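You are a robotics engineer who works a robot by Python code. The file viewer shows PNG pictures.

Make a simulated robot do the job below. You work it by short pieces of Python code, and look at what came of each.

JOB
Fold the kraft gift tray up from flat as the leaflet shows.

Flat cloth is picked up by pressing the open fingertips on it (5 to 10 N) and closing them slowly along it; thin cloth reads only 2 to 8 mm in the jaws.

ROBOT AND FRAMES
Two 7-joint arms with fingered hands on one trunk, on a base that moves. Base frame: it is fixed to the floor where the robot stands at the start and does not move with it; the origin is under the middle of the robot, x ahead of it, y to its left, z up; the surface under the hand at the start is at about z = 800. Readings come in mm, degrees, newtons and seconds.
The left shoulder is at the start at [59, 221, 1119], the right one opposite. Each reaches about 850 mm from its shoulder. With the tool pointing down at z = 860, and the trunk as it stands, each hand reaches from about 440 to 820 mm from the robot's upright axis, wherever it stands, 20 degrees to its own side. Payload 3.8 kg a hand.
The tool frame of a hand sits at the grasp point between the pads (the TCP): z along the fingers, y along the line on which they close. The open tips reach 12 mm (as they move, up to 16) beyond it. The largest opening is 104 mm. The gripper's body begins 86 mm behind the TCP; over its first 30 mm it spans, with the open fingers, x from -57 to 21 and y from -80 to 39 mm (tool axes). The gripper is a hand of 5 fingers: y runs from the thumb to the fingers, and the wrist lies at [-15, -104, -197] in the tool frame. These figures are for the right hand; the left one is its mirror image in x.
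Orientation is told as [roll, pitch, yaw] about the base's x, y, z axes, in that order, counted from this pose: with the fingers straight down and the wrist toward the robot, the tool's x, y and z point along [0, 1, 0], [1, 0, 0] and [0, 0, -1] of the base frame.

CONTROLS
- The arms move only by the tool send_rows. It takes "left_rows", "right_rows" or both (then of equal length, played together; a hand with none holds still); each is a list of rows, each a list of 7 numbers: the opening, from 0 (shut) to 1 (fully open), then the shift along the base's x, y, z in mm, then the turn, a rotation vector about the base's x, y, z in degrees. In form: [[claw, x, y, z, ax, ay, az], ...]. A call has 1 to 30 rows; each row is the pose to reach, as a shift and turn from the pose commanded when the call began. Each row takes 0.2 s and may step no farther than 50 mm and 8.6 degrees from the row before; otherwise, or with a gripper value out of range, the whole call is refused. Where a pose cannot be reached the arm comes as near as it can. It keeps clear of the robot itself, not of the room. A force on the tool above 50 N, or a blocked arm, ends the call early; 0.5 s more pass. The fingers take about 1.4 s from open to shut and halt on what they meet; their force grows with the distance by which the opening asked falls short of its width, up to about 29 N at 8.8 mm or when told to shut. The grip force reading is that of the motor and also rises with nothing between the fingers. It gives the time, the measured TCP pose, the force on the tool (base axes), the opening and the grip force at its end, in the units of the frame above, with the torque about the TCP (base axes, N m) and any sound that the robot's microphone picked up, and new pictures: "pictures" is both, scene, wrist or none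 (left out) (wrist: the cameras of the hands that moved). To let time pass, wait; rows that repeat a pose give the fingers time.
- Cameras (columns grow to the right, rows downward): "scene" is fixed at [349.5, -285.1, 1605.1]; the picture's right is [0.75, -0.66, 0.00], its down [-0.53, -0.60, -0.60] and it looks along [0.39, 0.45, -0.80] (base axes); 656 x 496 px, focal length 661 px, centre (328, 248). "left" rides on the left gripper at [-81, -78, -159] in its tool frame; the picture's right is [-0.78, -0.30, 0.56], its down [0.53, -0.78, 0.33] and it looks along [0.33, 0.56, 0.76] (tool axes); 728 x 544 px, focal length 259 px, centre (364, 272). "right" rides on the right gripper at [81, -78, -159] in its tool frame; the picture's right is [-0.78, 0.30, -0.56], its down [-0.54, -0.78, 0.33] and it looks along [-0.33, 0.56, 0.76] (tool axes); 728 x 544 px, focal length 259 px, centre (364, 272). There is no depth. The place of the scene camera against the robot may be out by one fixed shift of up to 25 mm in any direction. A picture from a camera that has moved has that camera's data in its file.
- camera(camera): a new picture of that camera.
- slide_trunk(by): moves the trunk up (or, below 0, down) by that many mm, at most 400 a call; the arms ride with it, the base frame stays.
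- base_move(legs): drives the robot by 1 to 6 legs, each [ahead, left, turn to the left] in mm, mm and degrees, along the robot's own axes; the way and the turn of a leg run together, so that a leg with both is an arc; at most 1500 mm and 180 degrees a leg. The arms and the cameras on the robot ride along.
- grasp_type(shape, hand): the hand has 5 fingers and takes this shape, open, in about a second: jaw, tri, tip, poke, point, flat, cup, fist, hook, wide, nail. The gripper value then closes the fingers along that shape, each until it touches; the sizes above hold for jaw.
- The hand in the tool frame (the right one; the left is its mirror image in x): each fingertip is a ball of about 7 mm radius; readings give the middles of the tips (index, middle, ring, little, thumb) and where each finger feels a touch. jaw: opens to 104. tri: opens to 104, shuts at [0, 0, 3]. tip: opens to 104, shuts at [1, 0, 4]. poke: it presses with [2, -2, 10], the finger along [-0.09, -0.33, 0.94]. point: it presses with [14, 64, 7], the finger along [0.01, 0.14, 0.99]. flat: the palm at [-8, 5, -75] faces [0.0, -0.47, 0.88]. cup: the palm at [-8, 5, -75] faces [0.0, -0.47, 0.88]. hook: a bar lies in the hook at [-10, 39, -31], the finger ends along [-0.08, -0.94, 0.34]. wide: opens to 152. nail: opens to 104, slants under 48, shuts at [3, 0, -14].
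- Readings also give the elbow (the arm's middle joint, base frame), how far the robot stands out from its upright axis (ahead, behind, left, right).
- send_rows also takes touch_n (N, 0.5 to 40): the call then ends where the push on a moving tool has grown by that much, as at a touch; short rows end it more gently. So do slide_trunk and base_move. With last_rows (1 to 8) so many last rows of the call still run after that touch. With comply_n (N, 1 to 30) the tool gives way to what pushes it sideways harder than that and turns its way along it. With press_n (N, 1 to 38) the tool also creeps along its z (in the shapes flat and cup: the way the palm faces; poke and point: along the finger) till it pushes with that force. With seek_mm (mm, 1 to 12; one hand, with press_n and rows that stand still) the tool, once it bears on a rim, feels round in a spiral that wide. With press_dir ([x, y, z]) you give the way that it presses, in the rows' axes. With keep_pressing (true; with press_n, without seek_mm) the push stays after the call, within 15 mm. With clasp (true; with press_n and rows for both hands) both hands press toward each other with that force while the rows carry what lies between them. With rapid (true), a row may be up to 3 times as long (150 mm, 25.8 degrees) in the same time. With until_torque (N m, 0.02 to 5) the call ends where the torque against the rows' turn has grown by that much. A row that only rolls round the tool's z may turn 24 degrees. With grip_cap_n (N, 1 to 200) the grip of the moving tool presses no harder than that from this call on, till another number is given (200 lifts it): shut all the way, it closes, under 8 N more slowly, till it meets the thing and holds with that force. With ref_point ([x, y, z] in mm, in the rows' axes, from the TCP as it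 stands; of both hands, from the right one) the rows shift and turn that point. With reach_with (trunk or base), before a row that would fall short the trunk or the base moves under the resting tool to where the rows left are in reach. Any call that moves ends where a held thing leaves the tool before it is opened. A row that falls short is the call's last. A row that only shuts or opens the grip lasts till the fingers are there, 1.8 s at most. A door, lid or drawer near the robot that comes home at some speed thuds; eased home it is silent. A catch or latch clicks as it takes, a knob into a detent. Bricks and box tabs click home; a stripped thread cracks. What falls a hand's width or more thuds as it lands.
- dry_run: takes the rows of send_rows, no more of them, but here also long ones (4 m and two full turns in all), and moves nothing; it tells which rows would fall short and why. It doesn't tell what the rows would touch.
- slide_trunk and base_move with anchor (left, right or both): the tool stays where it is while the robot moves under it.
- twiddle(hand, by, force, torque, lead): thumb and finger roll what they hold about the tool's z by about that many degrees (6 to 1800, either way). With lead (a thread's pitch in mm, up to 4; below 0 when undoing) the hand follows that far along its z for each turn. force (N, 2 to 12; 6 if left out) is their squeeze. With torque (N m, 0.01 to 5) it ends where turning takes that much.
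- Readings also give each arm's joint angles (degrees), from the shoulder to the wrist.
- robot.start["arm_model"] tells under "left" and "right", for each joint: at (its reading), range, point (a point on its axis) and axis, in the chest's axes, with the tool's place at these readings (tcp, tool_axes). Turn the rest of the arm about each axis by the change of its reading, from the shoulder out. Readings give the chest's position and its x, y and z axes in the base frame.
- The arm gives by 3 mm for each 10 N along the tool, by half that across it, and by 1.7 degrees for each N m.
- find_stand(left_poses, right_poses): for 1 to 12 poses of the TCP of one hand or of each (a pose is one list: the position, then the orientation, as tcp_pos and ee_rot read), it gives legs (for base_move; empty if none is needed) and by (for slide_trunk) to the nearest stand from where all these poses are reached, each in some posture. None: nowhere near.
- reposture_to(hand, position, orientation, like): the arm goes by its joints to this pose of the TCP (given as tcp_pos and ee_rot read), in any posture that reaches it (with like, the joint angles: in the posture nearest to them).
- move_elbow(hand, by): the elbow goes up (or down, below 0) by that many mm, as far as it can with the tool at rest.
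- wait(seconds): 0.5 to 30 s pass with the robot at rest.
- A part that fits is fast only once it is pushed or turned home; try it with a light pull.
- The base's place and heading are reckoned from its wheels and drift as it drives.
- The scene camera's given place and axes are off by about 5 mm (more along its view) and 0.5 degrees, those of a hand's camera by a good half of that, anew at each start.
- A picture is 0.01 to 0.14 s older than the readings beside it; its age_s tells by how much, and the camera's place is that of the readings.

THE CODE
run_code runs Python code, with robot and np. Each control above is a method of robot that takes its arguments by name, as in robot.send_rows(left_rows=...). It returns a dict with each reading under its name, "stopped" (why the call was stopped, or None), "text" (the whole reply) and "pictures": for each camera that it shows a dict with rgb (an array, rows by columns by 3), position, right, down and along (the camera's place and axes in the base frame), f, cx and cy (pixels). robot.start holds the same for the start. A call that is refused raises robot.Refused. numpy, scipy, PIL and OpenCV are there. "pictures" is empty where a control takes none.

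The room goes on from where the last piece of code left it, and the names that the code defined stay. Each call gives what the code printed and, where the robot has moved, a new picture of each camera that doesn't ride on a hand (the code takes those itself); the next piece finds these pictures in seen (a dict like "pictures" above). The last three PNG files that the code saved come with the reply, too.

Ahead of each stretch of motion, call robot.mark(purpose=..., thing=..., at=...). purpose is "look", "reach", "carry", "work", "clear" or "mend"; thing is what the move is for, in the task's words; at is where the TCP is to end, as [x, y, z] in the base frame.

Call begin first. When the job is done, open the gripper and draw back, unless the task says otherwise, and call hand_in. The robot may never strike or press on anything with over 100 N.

Request:
begin()

```text
The code runs in /workdir/runs/start0.
time: 0.0
left_tcp_pos: [540.3, 258.1, 1087.2]
left_ee_rot: [0.0, 0.1, 0.1]
left_force: [0.8, 0.0, 0.4]
left_wrist_torque: [0.01, -0.01, 0.0]
left_grip_width: 103.5
left_finger_force: 0.1
left_shape: jaw
left_fingertips: [[-6.4, 57.9, 3.2], [10.8, 58.7, 4.2], [27.7, 59.7, 0.3], [43.1, 56.7, -19.1], [0.0, -58.8, 1.3]]
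left_joint angles: [78.6, 51.8, -34.0, 107.7, 60.4, -102.6, 35.6]
left_elbow: [246.4, 442.7, 1072.1]
right_tcp_pos: [584.4, -172.8, 1026.1]
right_ee_rot: [0.0, 0.1, 0.0]
right_force: [0.3, 0.0, 0.7]
right_wrist_torque: [-0.01, 0.01, -0.05]
right_grip_width: 103.4
right_finger_force: 0.0
right_shape: jaw
right_fingertips: [[5.8, 58.4, 3.4], [-10.5, 58.7, 3.6], [-27.9, 59.3, 0.5], [-43.2, 56.9, -18.1], [0.2, -58.3, 2.3]]
right_joint angles: [81.2, 41.8, -48.7, 102.7, -127.8, 95.3, -135.9]
right_elbow: [284.3, -399.1, 1059.9]
trunk travel left (down, up): [-200.0, 256.0]
robot x, y, heading: [0.7, -2.9, -0.1]
stands out: [660.0, 316.0, 521.0, 479.0]
chest position: [20.3, 0.8, 1125.8]
chest axes: [[0.9851, 0.0, -0.1722], [0.0, 1.0, 0.0], [0.1722, 0.0, 0.9851]]
at 0 s; pictures: scene
```

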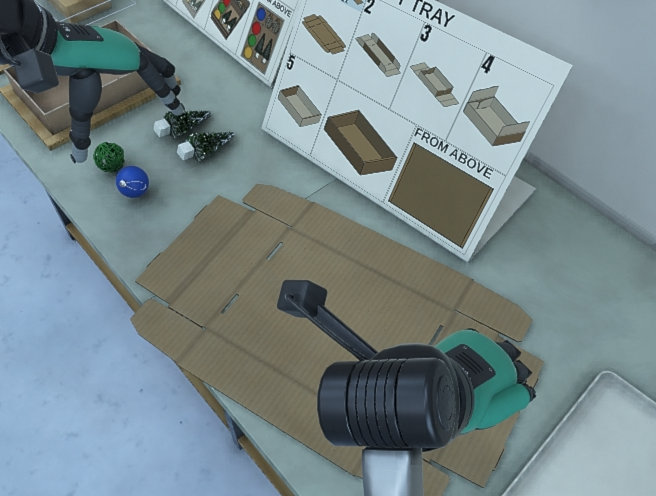

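```python
from PIL import Image
import cv2, json
print(robot.start.keys())
P={}
for c in ['scene','left','right']:
    r=robot.camera(camera=c)
    p=r['pictures'][c]; P[c]=p
    print(c,{k:(np.round(v,4).tolist() if k!='rgb' else v.shape) for k,v in p.items()})
Image.fromarray(P['left']['rgb']).resize((1456,1088),Image.LANCZOS).save('l.png')
Image.fromarray(P['right']['rgb']).resize((1456,1088),Image.LANCZOS).save('r.png')
Image.fromarray(P['scene']['rgb']).crop((250,0,590,270)).resize((1360,1080),Image.LANCZOS).save('s.png')
print(robot.start['arm_model'])
```

```text
dict_keys(['stopped', 'text', 'time', 'left_tcp_pos', 'left_ee_rot', 'left_force', 'left_wrist_torque', 'left_grip_width', 'left_finger_force', 'left_shape', 'left_fingertips', 'left_joint angles', 'left_elbow', 'right_tcp_pos', 'right_ee_rot', 'right_force', 'right_wrist_torque', 'right_grip_width', 'right_finger_force', 'right_shape', 'right_fingertips', 'right_joint angles', 'right_elbow', 'trunk travel left (down, up)', 'robot x, y, heading', 'stands out', 'chest position', 'chest axes', 'pictures', 'arm_model'])
scene {'position': [349.5, -285.1, 1605.1], 'right': [0.7485, -0.6632, 0.0], 'down': [-0.5329, -0.6014, -0.5953], 'along': [0.3948, 0.4455, -0.8035], 'f': 660.8, 'cx': 328.0, 'cy': 248.0, 'age_s': 0.066, 'rgb': (496, 656, 3)}
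left {'position': [462.5, 178.1, 1245.3], 'right': [-0.2973, -0.7758, -0.5565], 'down': [-0.7769, 0.5354, -0.3314], 'along': [0.555, 0.3339, -0.7619], 'f': 258.6, 'cx': 364.0, 'cy': 272.0, 'age_s': 0.047, 'rgb': (544, 728, 3)}
right {'position': [504.8, -92.7, 1185.9], 'right': [0.2965, -0.7763, 0.5563], 'down': [-0.7775, -0.5345, -0.3313], 'along': [0.5545, -0.3343, -0.7621], 'f': 258.6, 'cx': 364.0, 'cy': 272.0, 'age_s': 0.028, 'rgb': (544, 728, 3)}
{'left': {'at': [78.57, 51.82, -33.98, 107.74, 60.39, -102.65, 35.65], 'range': [[-66.0, 170.0], [-23.0, 147.0], [-147.0, 147.0], [2.0, 144.0], [-164.0, 164.0], [-115.0, 115.0], [-172.0, 172.0]], 'point': [[39.6, 152.0, 0.2], [39.6, 221.1, 0.2], [92.7, 289.9, -10.5], [234.1, 440.4, -14.0], [296.7, 399.8, 65.5], [381.8, 273.0, 228.1], [422.0, 273.0, 190.5]], 'axis': [[0.0, -1.0, 0.0], [0.1979, 0.0, 0.9802], [-0.6059, -0.7861, 0.1223], [0.5284, -0.5126, -0.6768], [-0.3818, 0.5686, -0.7287], [-0.3982, -0.8127, -0.4255], [-0.7302, 0.0001, 0.6832]], 'slides': [False, False, False, False, False, False, False], 'tcp': [518.6, 257.9, 51.7], 'tool_axes': [[0.0, 1.0, -0.0001], [0.9851, 0.0, 0.172], [0.172, -0.0001, -0.9851]]}, 'right': {'at': [81.15, 41.85, -48.73, 102.65, -127.78, 95.33, -135.95], 'range': [[-66.0, 170.0], [-23.0, 147.0], [-147.0, 147.0], [2.0, 144.0], [-164.0, 164.0], [-115.0, 115.0], [-172.0, 172.0]], 'point': [[39.6, -152.1, 0.2], [39.6, -221.1, 0.2], [104.1, -279.6, -9.8], [272.2, -399.4, -16.2], [341.5, -342.4, 45.7], [435.4, -187.9, 176.4], [475.6, -187.9, 138.8]], 'axis': [[0.0, -1.0, 0.0], [-0.1535, 0.0, -0.9881], [0.7361, -0.6672, -0.1144], [-0.3195, -0.4914, 0.8103], [0.421, 0.6924, 0.5859], [-0.4752, 0.7186, -0.5078], [0.7301, 0.0, -0.6833]], 'slides': [False, False, False, False, False, False, False], 'tcp':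 [572.2, -172.9, 0.0], 'tool_axes': [[-0.0001, 1.0, -0.0001], [0.9851, 0.0001, 0.1719], [0.1719, -0.0001, -0.9851]]}}
at 0 s; pictures: l.png, r.png, s.png
```

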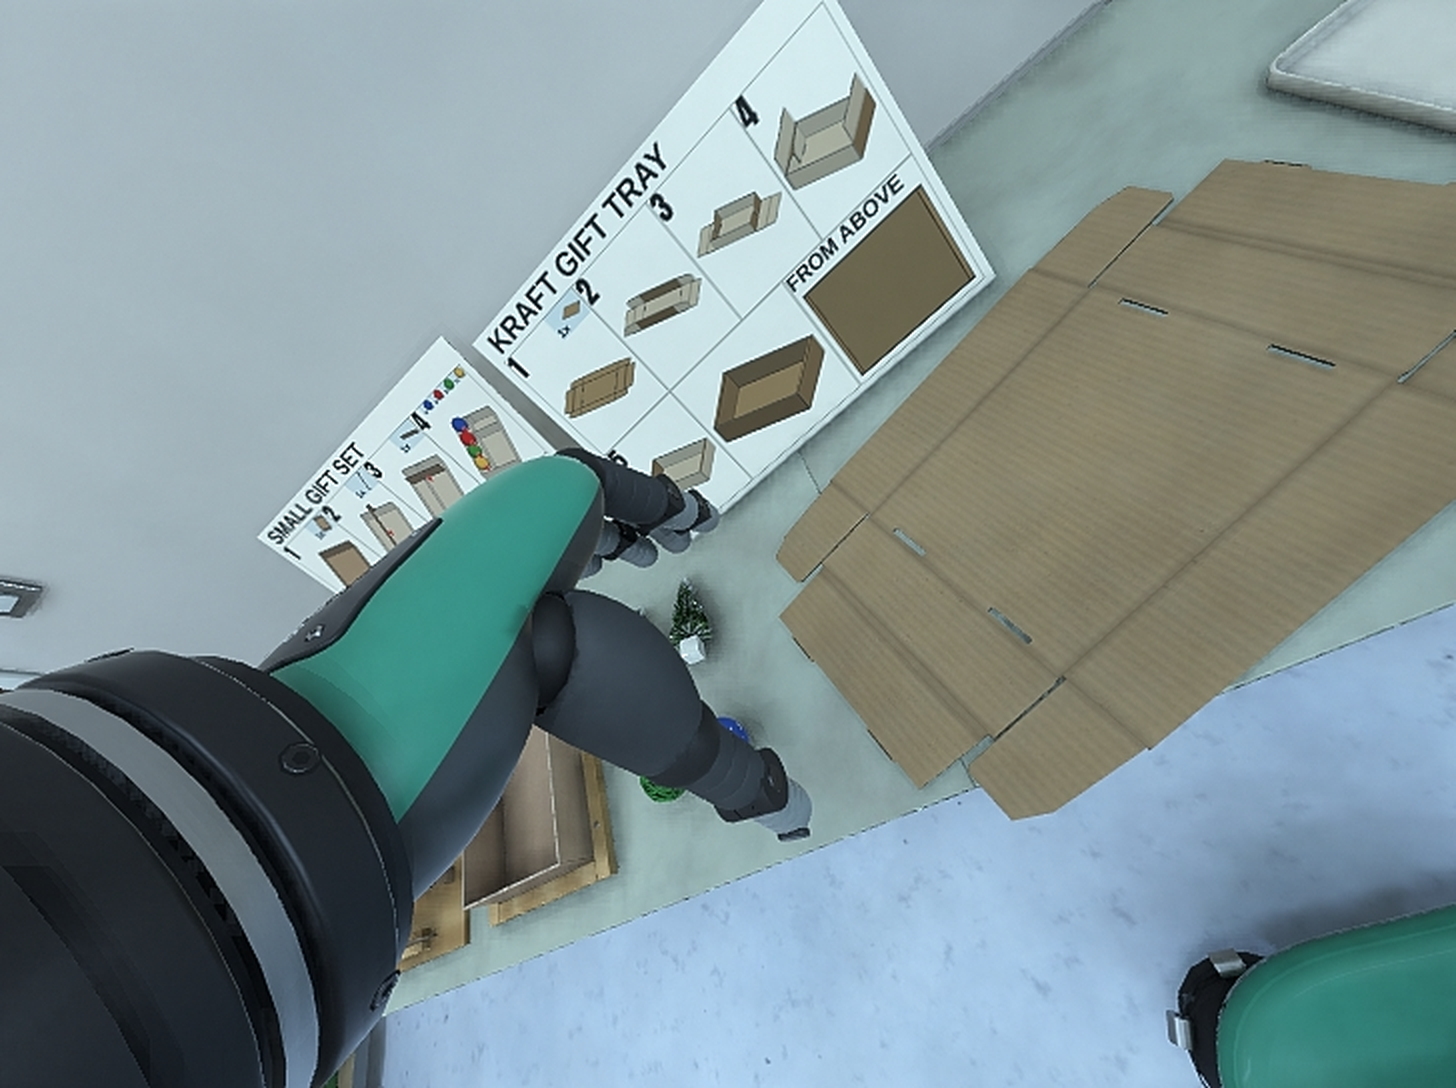

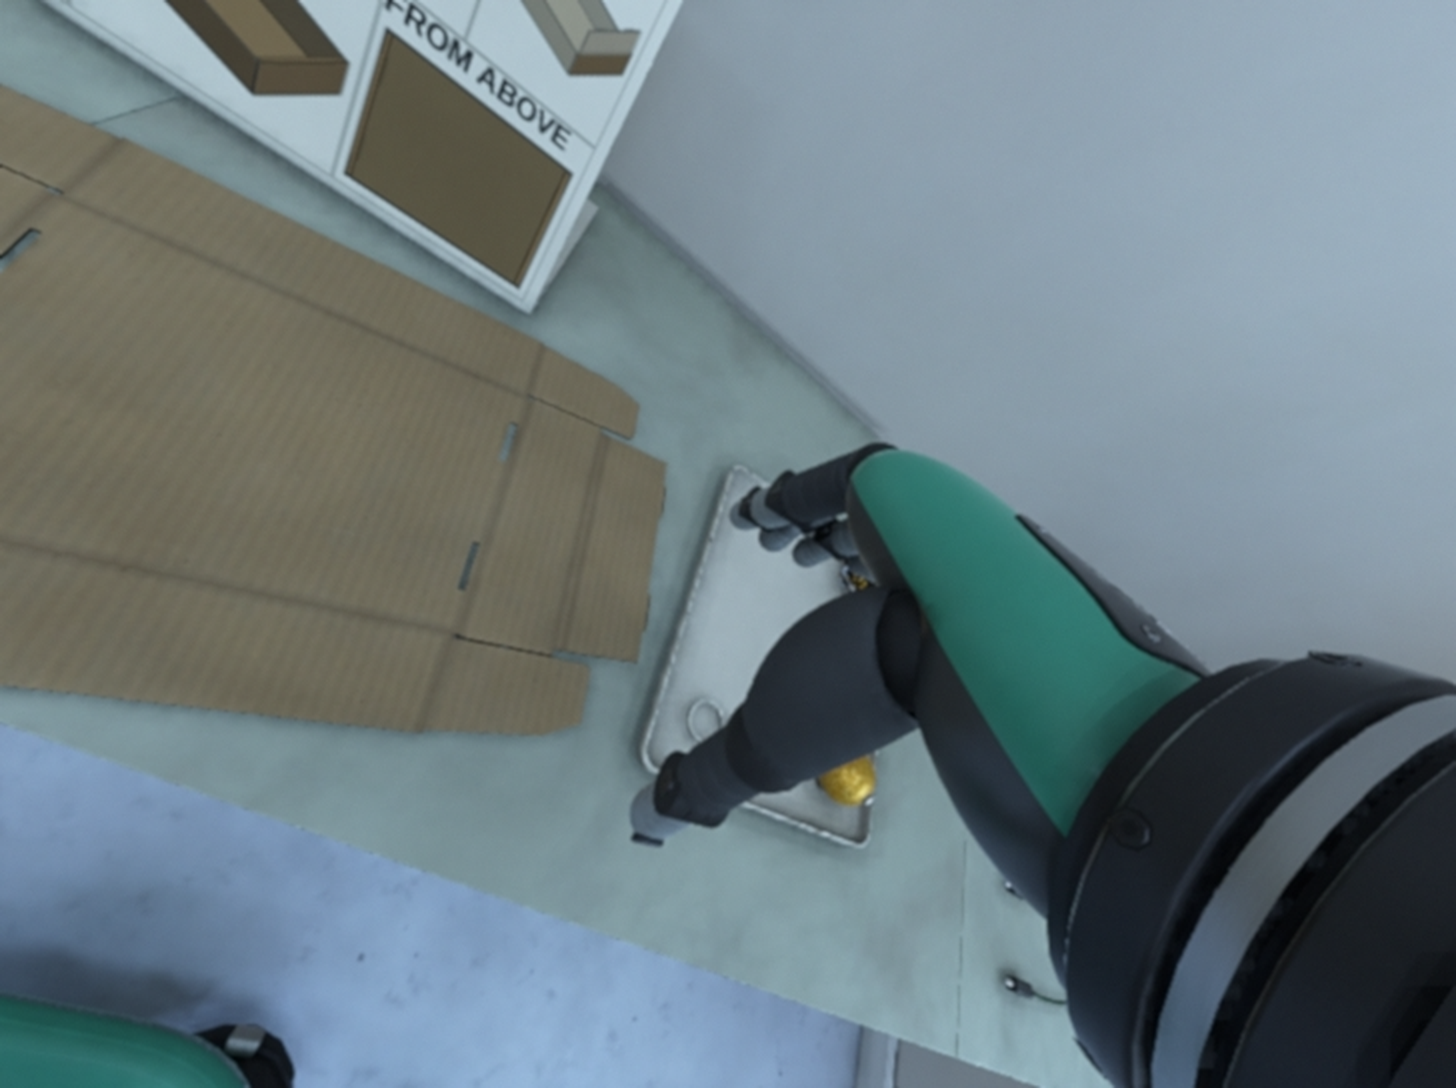

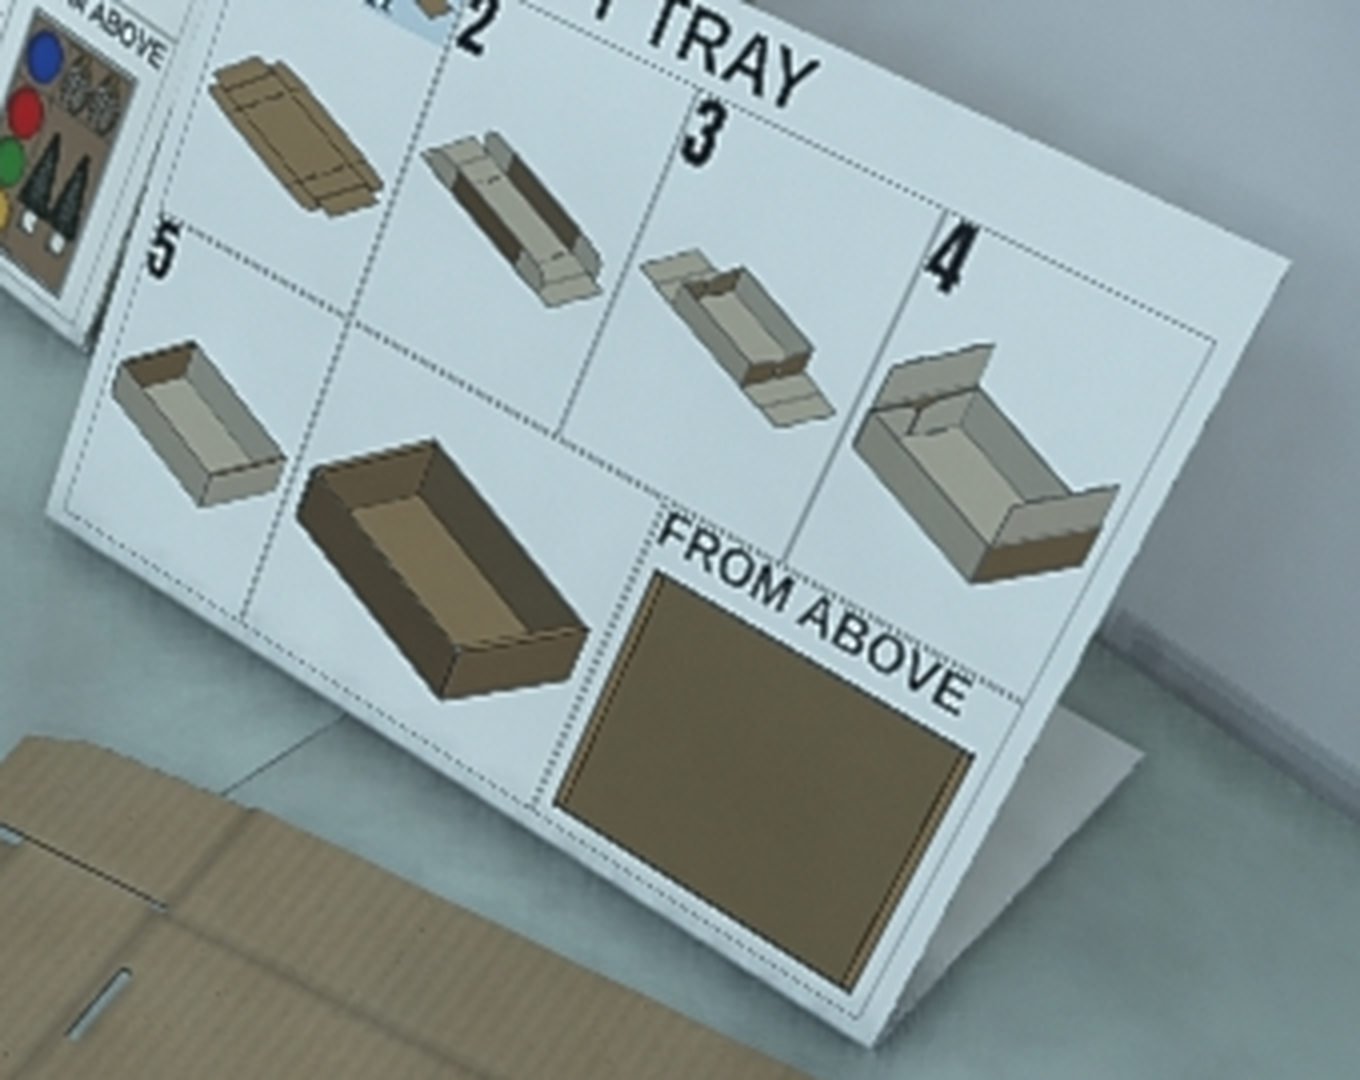

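```python
def proj(p,X):
    X=np.asarray(X,float); d=X-np.array(p['position'])
    z=d@np.array(p['along'])
    return np.stack([p['cx']+p['f']*(d@np.array(p['right']))/z, p['cy']+p['f']*(d@np.array(p['down']))/z],-1)
def ray(p,u,v):
    d=np.array(p['along'])+(u-p['cx'])/p['f']*np.array(p['right'])+(v-p['cy'])/p['f']*np.array(p['down'])
    return np.array(p['position'],float),d/np.linalg.norm(d)
def unproj(p,u,v,z=800):
    o,d=ray(p,u,v); return o+d*(z-o[2])/d[2]
def tri(obs):
    A=np.zeros((3,3));b=np.zeros(3)
    for p,u,v in obs:
        o,d=ray(p,u,v); M=np.eye(3)-np.outer(d,d); A+=M;b+=M@o
    X=np.linalg.solve(A,b)
    return X,[float(np.linalg.norm(proj(p,X)-[u,v])) for p,u,v in obs]
def top(p,z=800,x0=380,x1=950,y0=-400,y1=400,s=1.8,grid=True):
    H=int((x1-x0)*s);W=int((y1-y0)*s)
    xs=x1-np.arange(H)/s; ys=y1-np.arange(W)/s
    X=np.stack(np.broadcast_arrays(xs[:,None],ys[None,:],np.full((1,1),z)),-1)
    uv=proj(p,X).astype(np.float32)
    im=cv2.remap(np.ascontiguousarray(p['rgb']),uv[...,0],uv[...,1],cv2.INTER_CUBIC)
    if grid:
        for x in range(int(np.ceil(x0/50))*50,x1,50):
            r=int((x1-x)*s); cv2.line(im,(0,r),(12,r),(255,0,0),1); cv2.putText(im,str(x),(14,r+4),0,0.4,(255,0,0),1)
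            for y in range(int(np.ceil(y0/50))*50,y1,50):
                c=int((y1-y)*s); cv2.circle(im,(c,r),1,(255,0,0),-1)
        for y in range(int(np.ceil(y0/50))*50,y1,50):
            c=int((y1-y)*s); cv2.line(im,(c,0),(c,12),(255,0,0),1); cv2.putText(im,str(y),(c-12,24),0,0.4,(255,0,0),1)
    return im
for c in P: Image.fromarray(top(P[c])).save('t_'+c+'.png')
```

```text
at 0 s; pictures: t_scene.png, t_left.png, t_right.png
```

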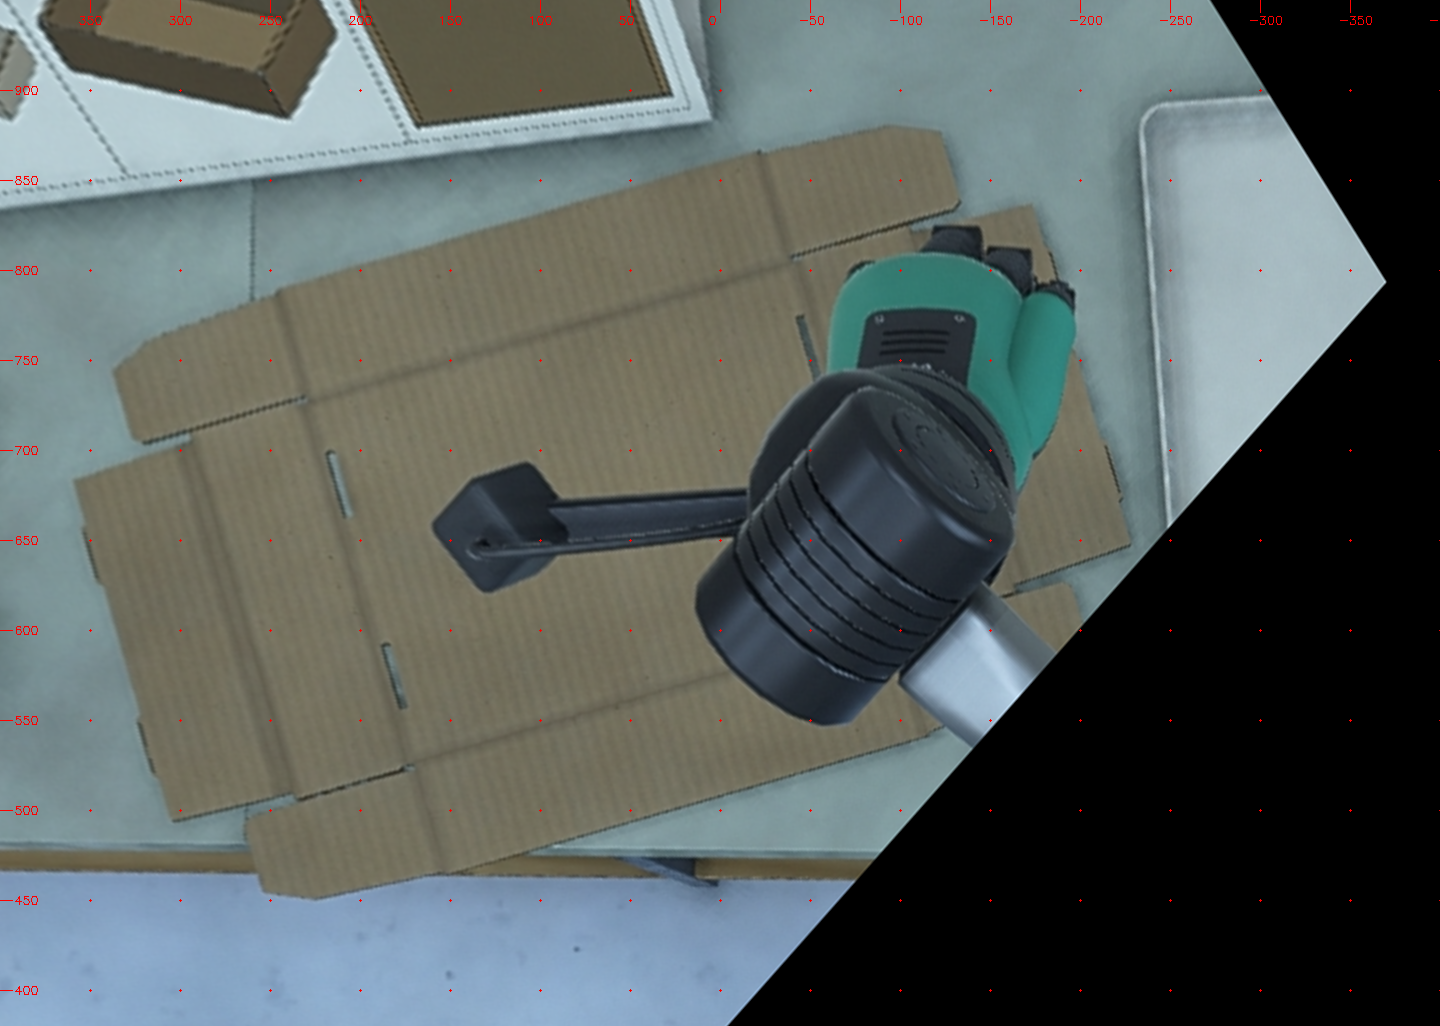

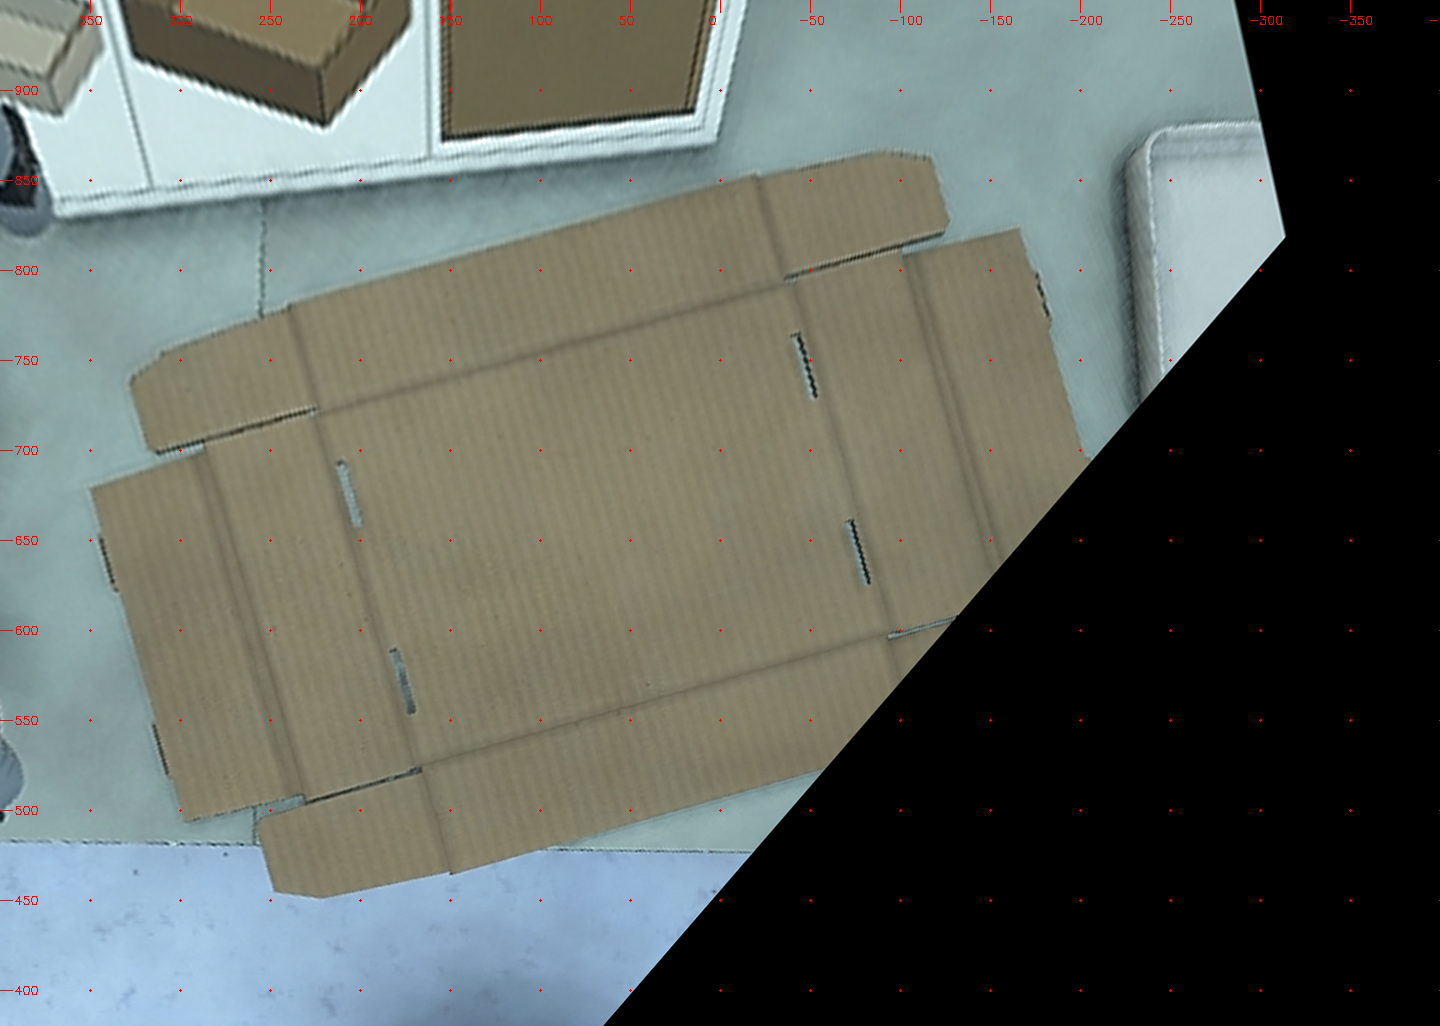

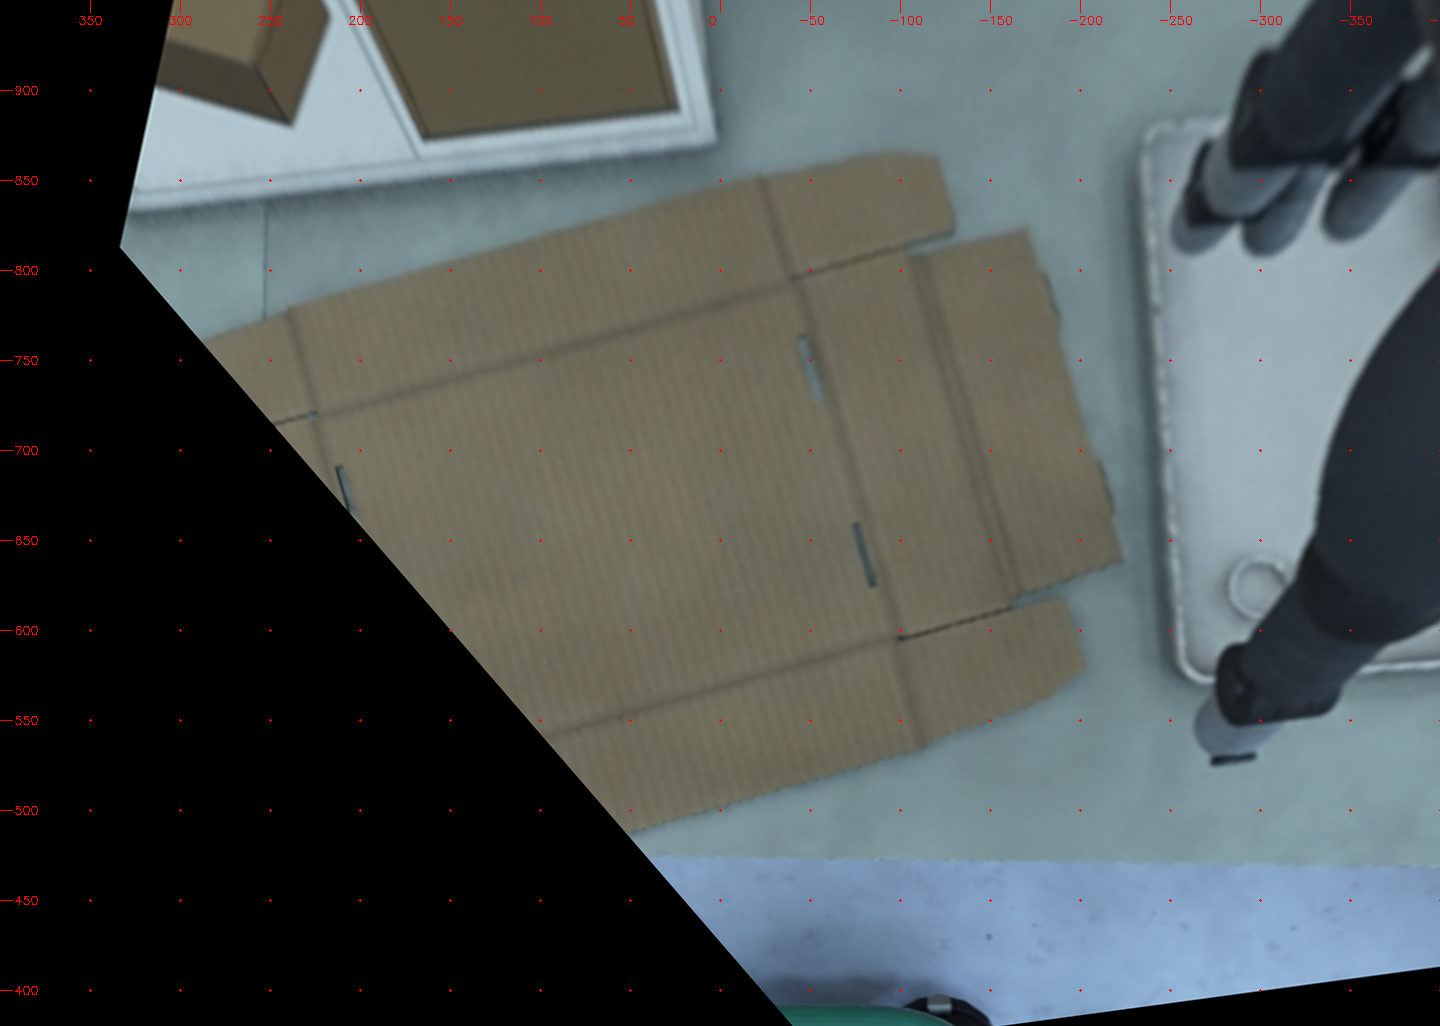

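```python
def avg(c,n=6):
    ims=[]
    for i in range(n):
        p=robot.camera(camera=c)['pictures'][c]; ims.append(p['rgb'].astype(float))
    q=dict(p); q['rgb']=np.clip(np.mean(ims,0)+.5,0,255).astype(np.uint8); return q
P0={c:avg(c) for c in ['scene','left','right']}
def crop(p,box,s,name):
    im=Image.fromarray(p['rgb']).crop(box); im=im.resize((int(im.width*s),int(im.height*s)),Image.BICUBIC); im.save(name)
crop(P0['scene'],(110,160,370,420),4.5,'a.png')
crop(P0['left'],(370,200,630,430),5,'b.png')
crop(P0['left'],(490,50,728,240),5.5,'c.png')
```

```text
at 0 s; pictures: a.png, b.png, c.png
```

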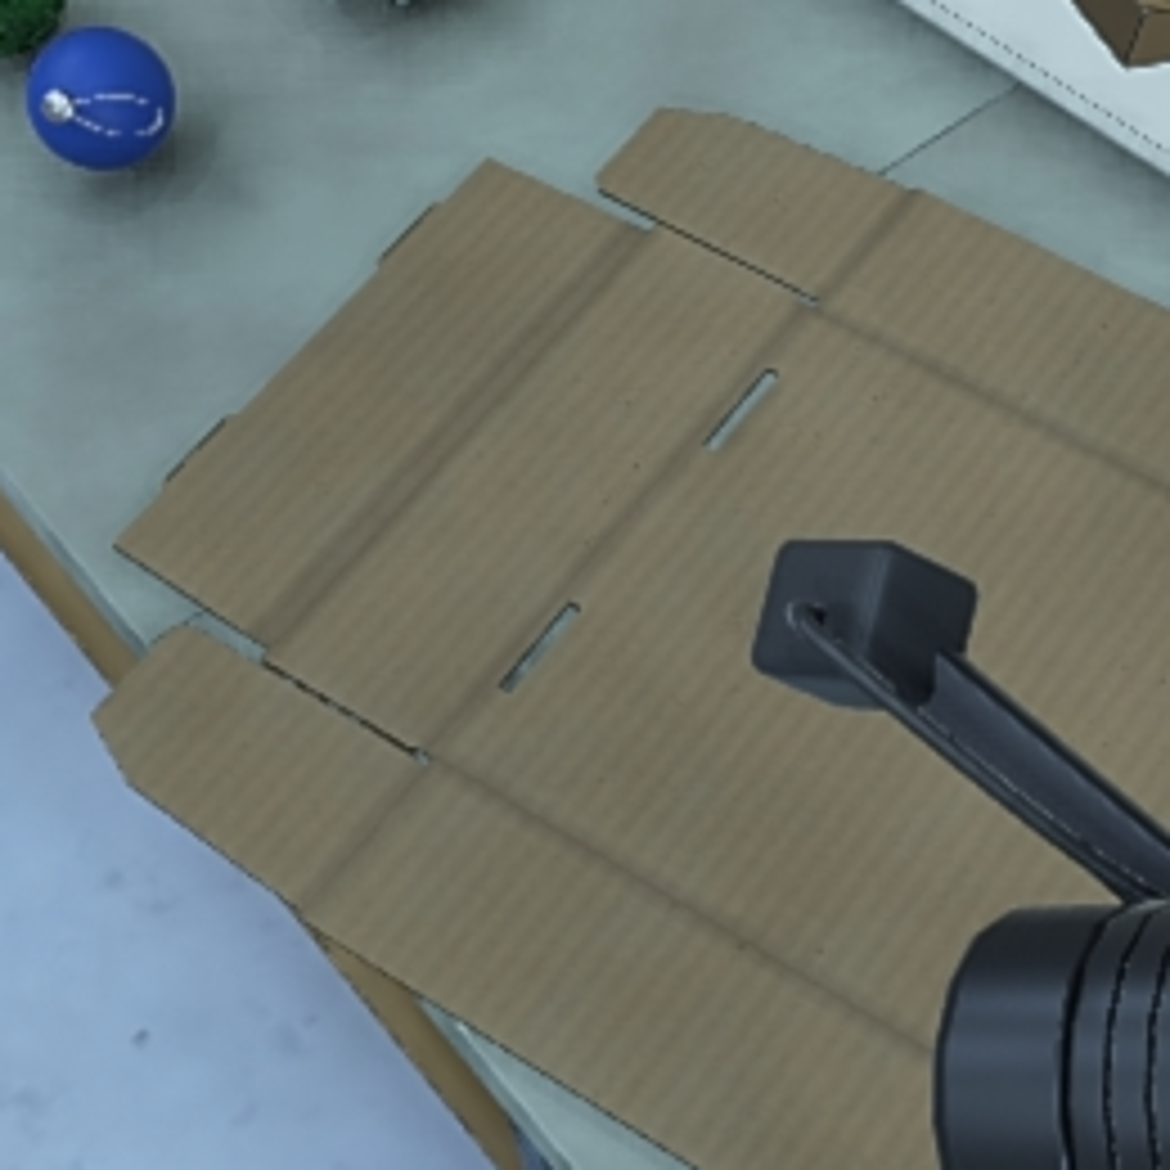

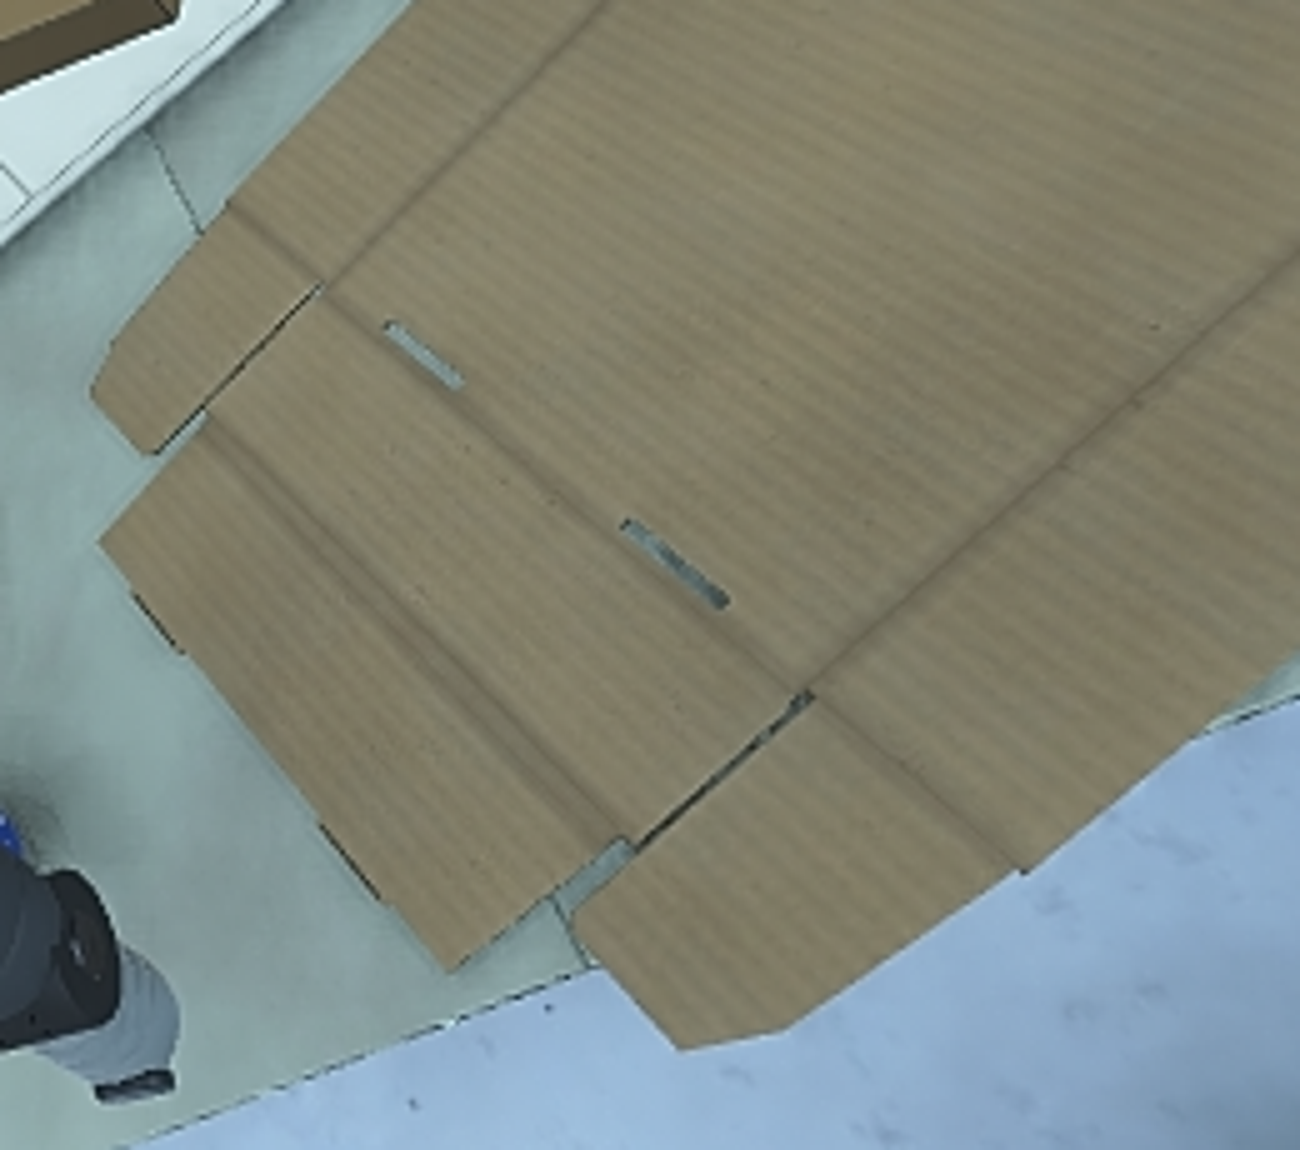

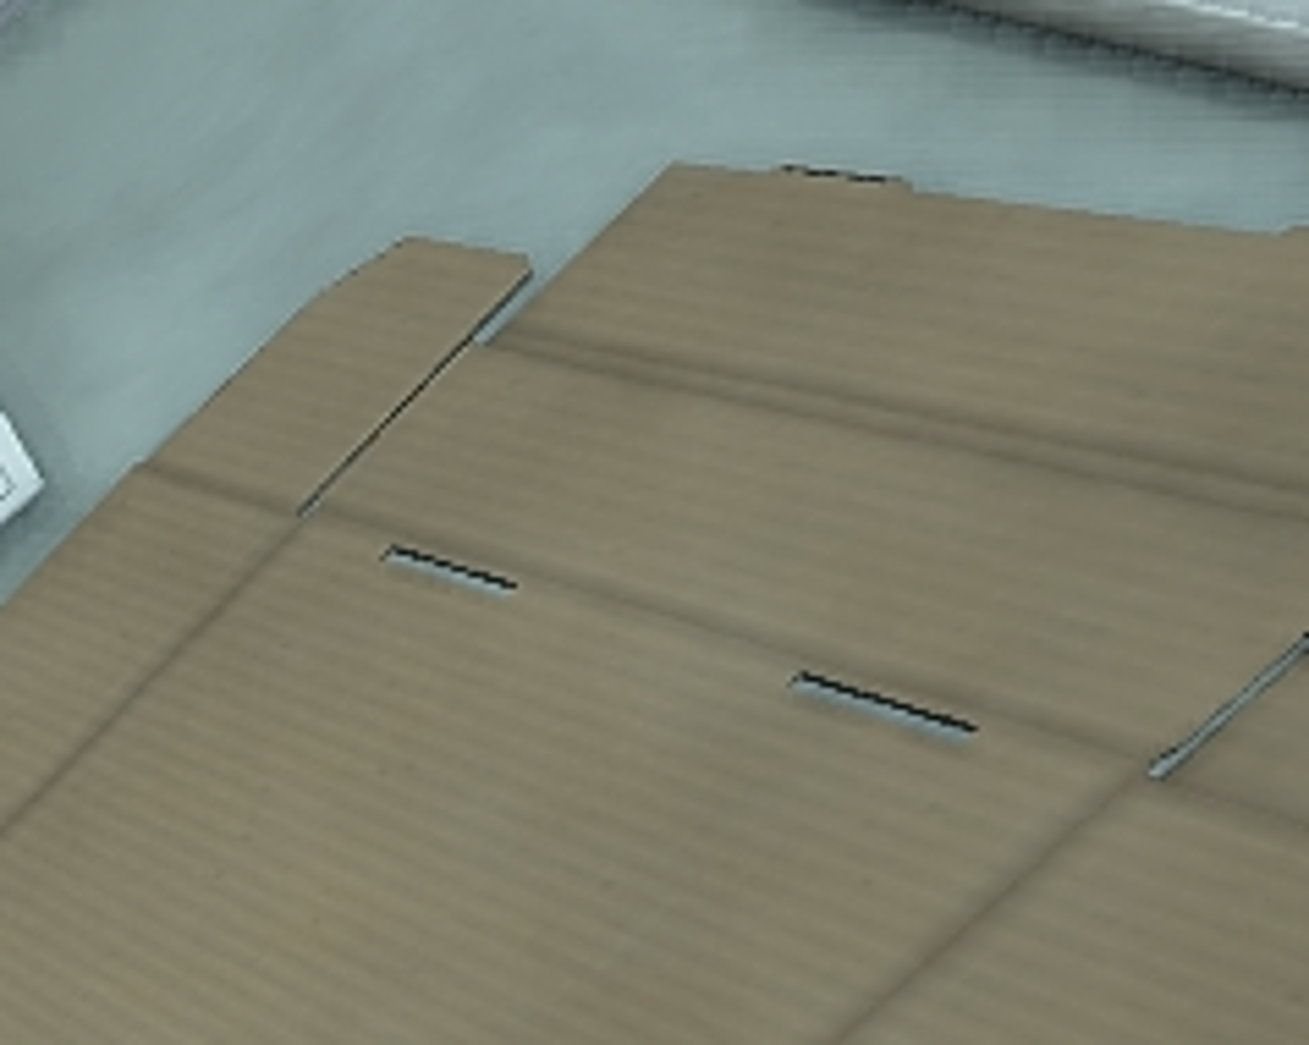

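```python
crop(P0['scene'],(0,0,220,200),6,'a.png')
im1=Image.fromarray(P0['left']['rgb']).crop((350,360,420,430)).resize((700,700),Image.BICUBIC)
im2=Image.fromarray(P0['left']['rgb']).crop((295,225,365,295)).resize((700,700),Image.BICUBIC)
im=Image.new('RGB',(1400,700)); im.paste(im1,(0,0)); im.paste(im2,(700,0)); im.save('b.png')
crop(P0['left'],(230,0,510,270),5,'c.png')
print(robot.start['text'])
```

```text
time: 0.0
left_tcp_pos: [540.3, 258.1, 1087.2]
left_ee_rot: [0.0, 0.1, 0.1]
left_force: [0.8, 0.0, 0.4]
left_wrist_torque: [0.01, -0.01, 0.0]
left_grip_width: 103.5
left_finger_force: 0.1
left_shape: jaw
left_fingertips: [[-6.4, 57.9, 3.2], [10.8, 58.7, 4.2], [27.7, 59.7, 0.3], [43.1, 56.7, -19.1], [0.0, -58.8, 1.3]]
left_joint angles: [78.6, 51.8, -34.0, 107.7, 60.4, -102.6, 35.6]
left_elbow: [246.4, 442.7, 1072.1]
right_tcp_pos: [584.4, -172.8, 1026.1]
right_ee_rot: [0.0, 0.1, 0.0]
right_force: [0.3, 0.0, 0.7]
right_wrist_torque: [-0.01, 0.01, -0.05]
right_grip_width: 103.4
right_finger_force: 0.0
right_shape: jaw
right_fingertips: [[5.8, 58.4, 3.4], [-10.5, 58.7, 3.6], [-27.9, 59.3, 0.5], [-43.2, 56.9, -18.1], [0.2, -58.3, 2.3]]
right_joint angles: [81.2, 41.8, -48.7, 102.7, -127.8, 95.3, -135.9]
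right_elbow: [284.3, -399.1, 1059.9]
trunk travel left (down, up): [-200.0, 256.0]
robot x, y, heading: [0.7, -2.9, -0.1]
stands out: [660.0, 316.0, 521.0, 479.0]
chest position: [20.3, 0.8, 1125.8]
chest axes: [[0.9851, 0.0, -0.1722], [0.0, 1.0, 0.0], [0.1722, 0.0, 0.9851]]
at 0 s; pictures: a.png, b.png, c.png
```

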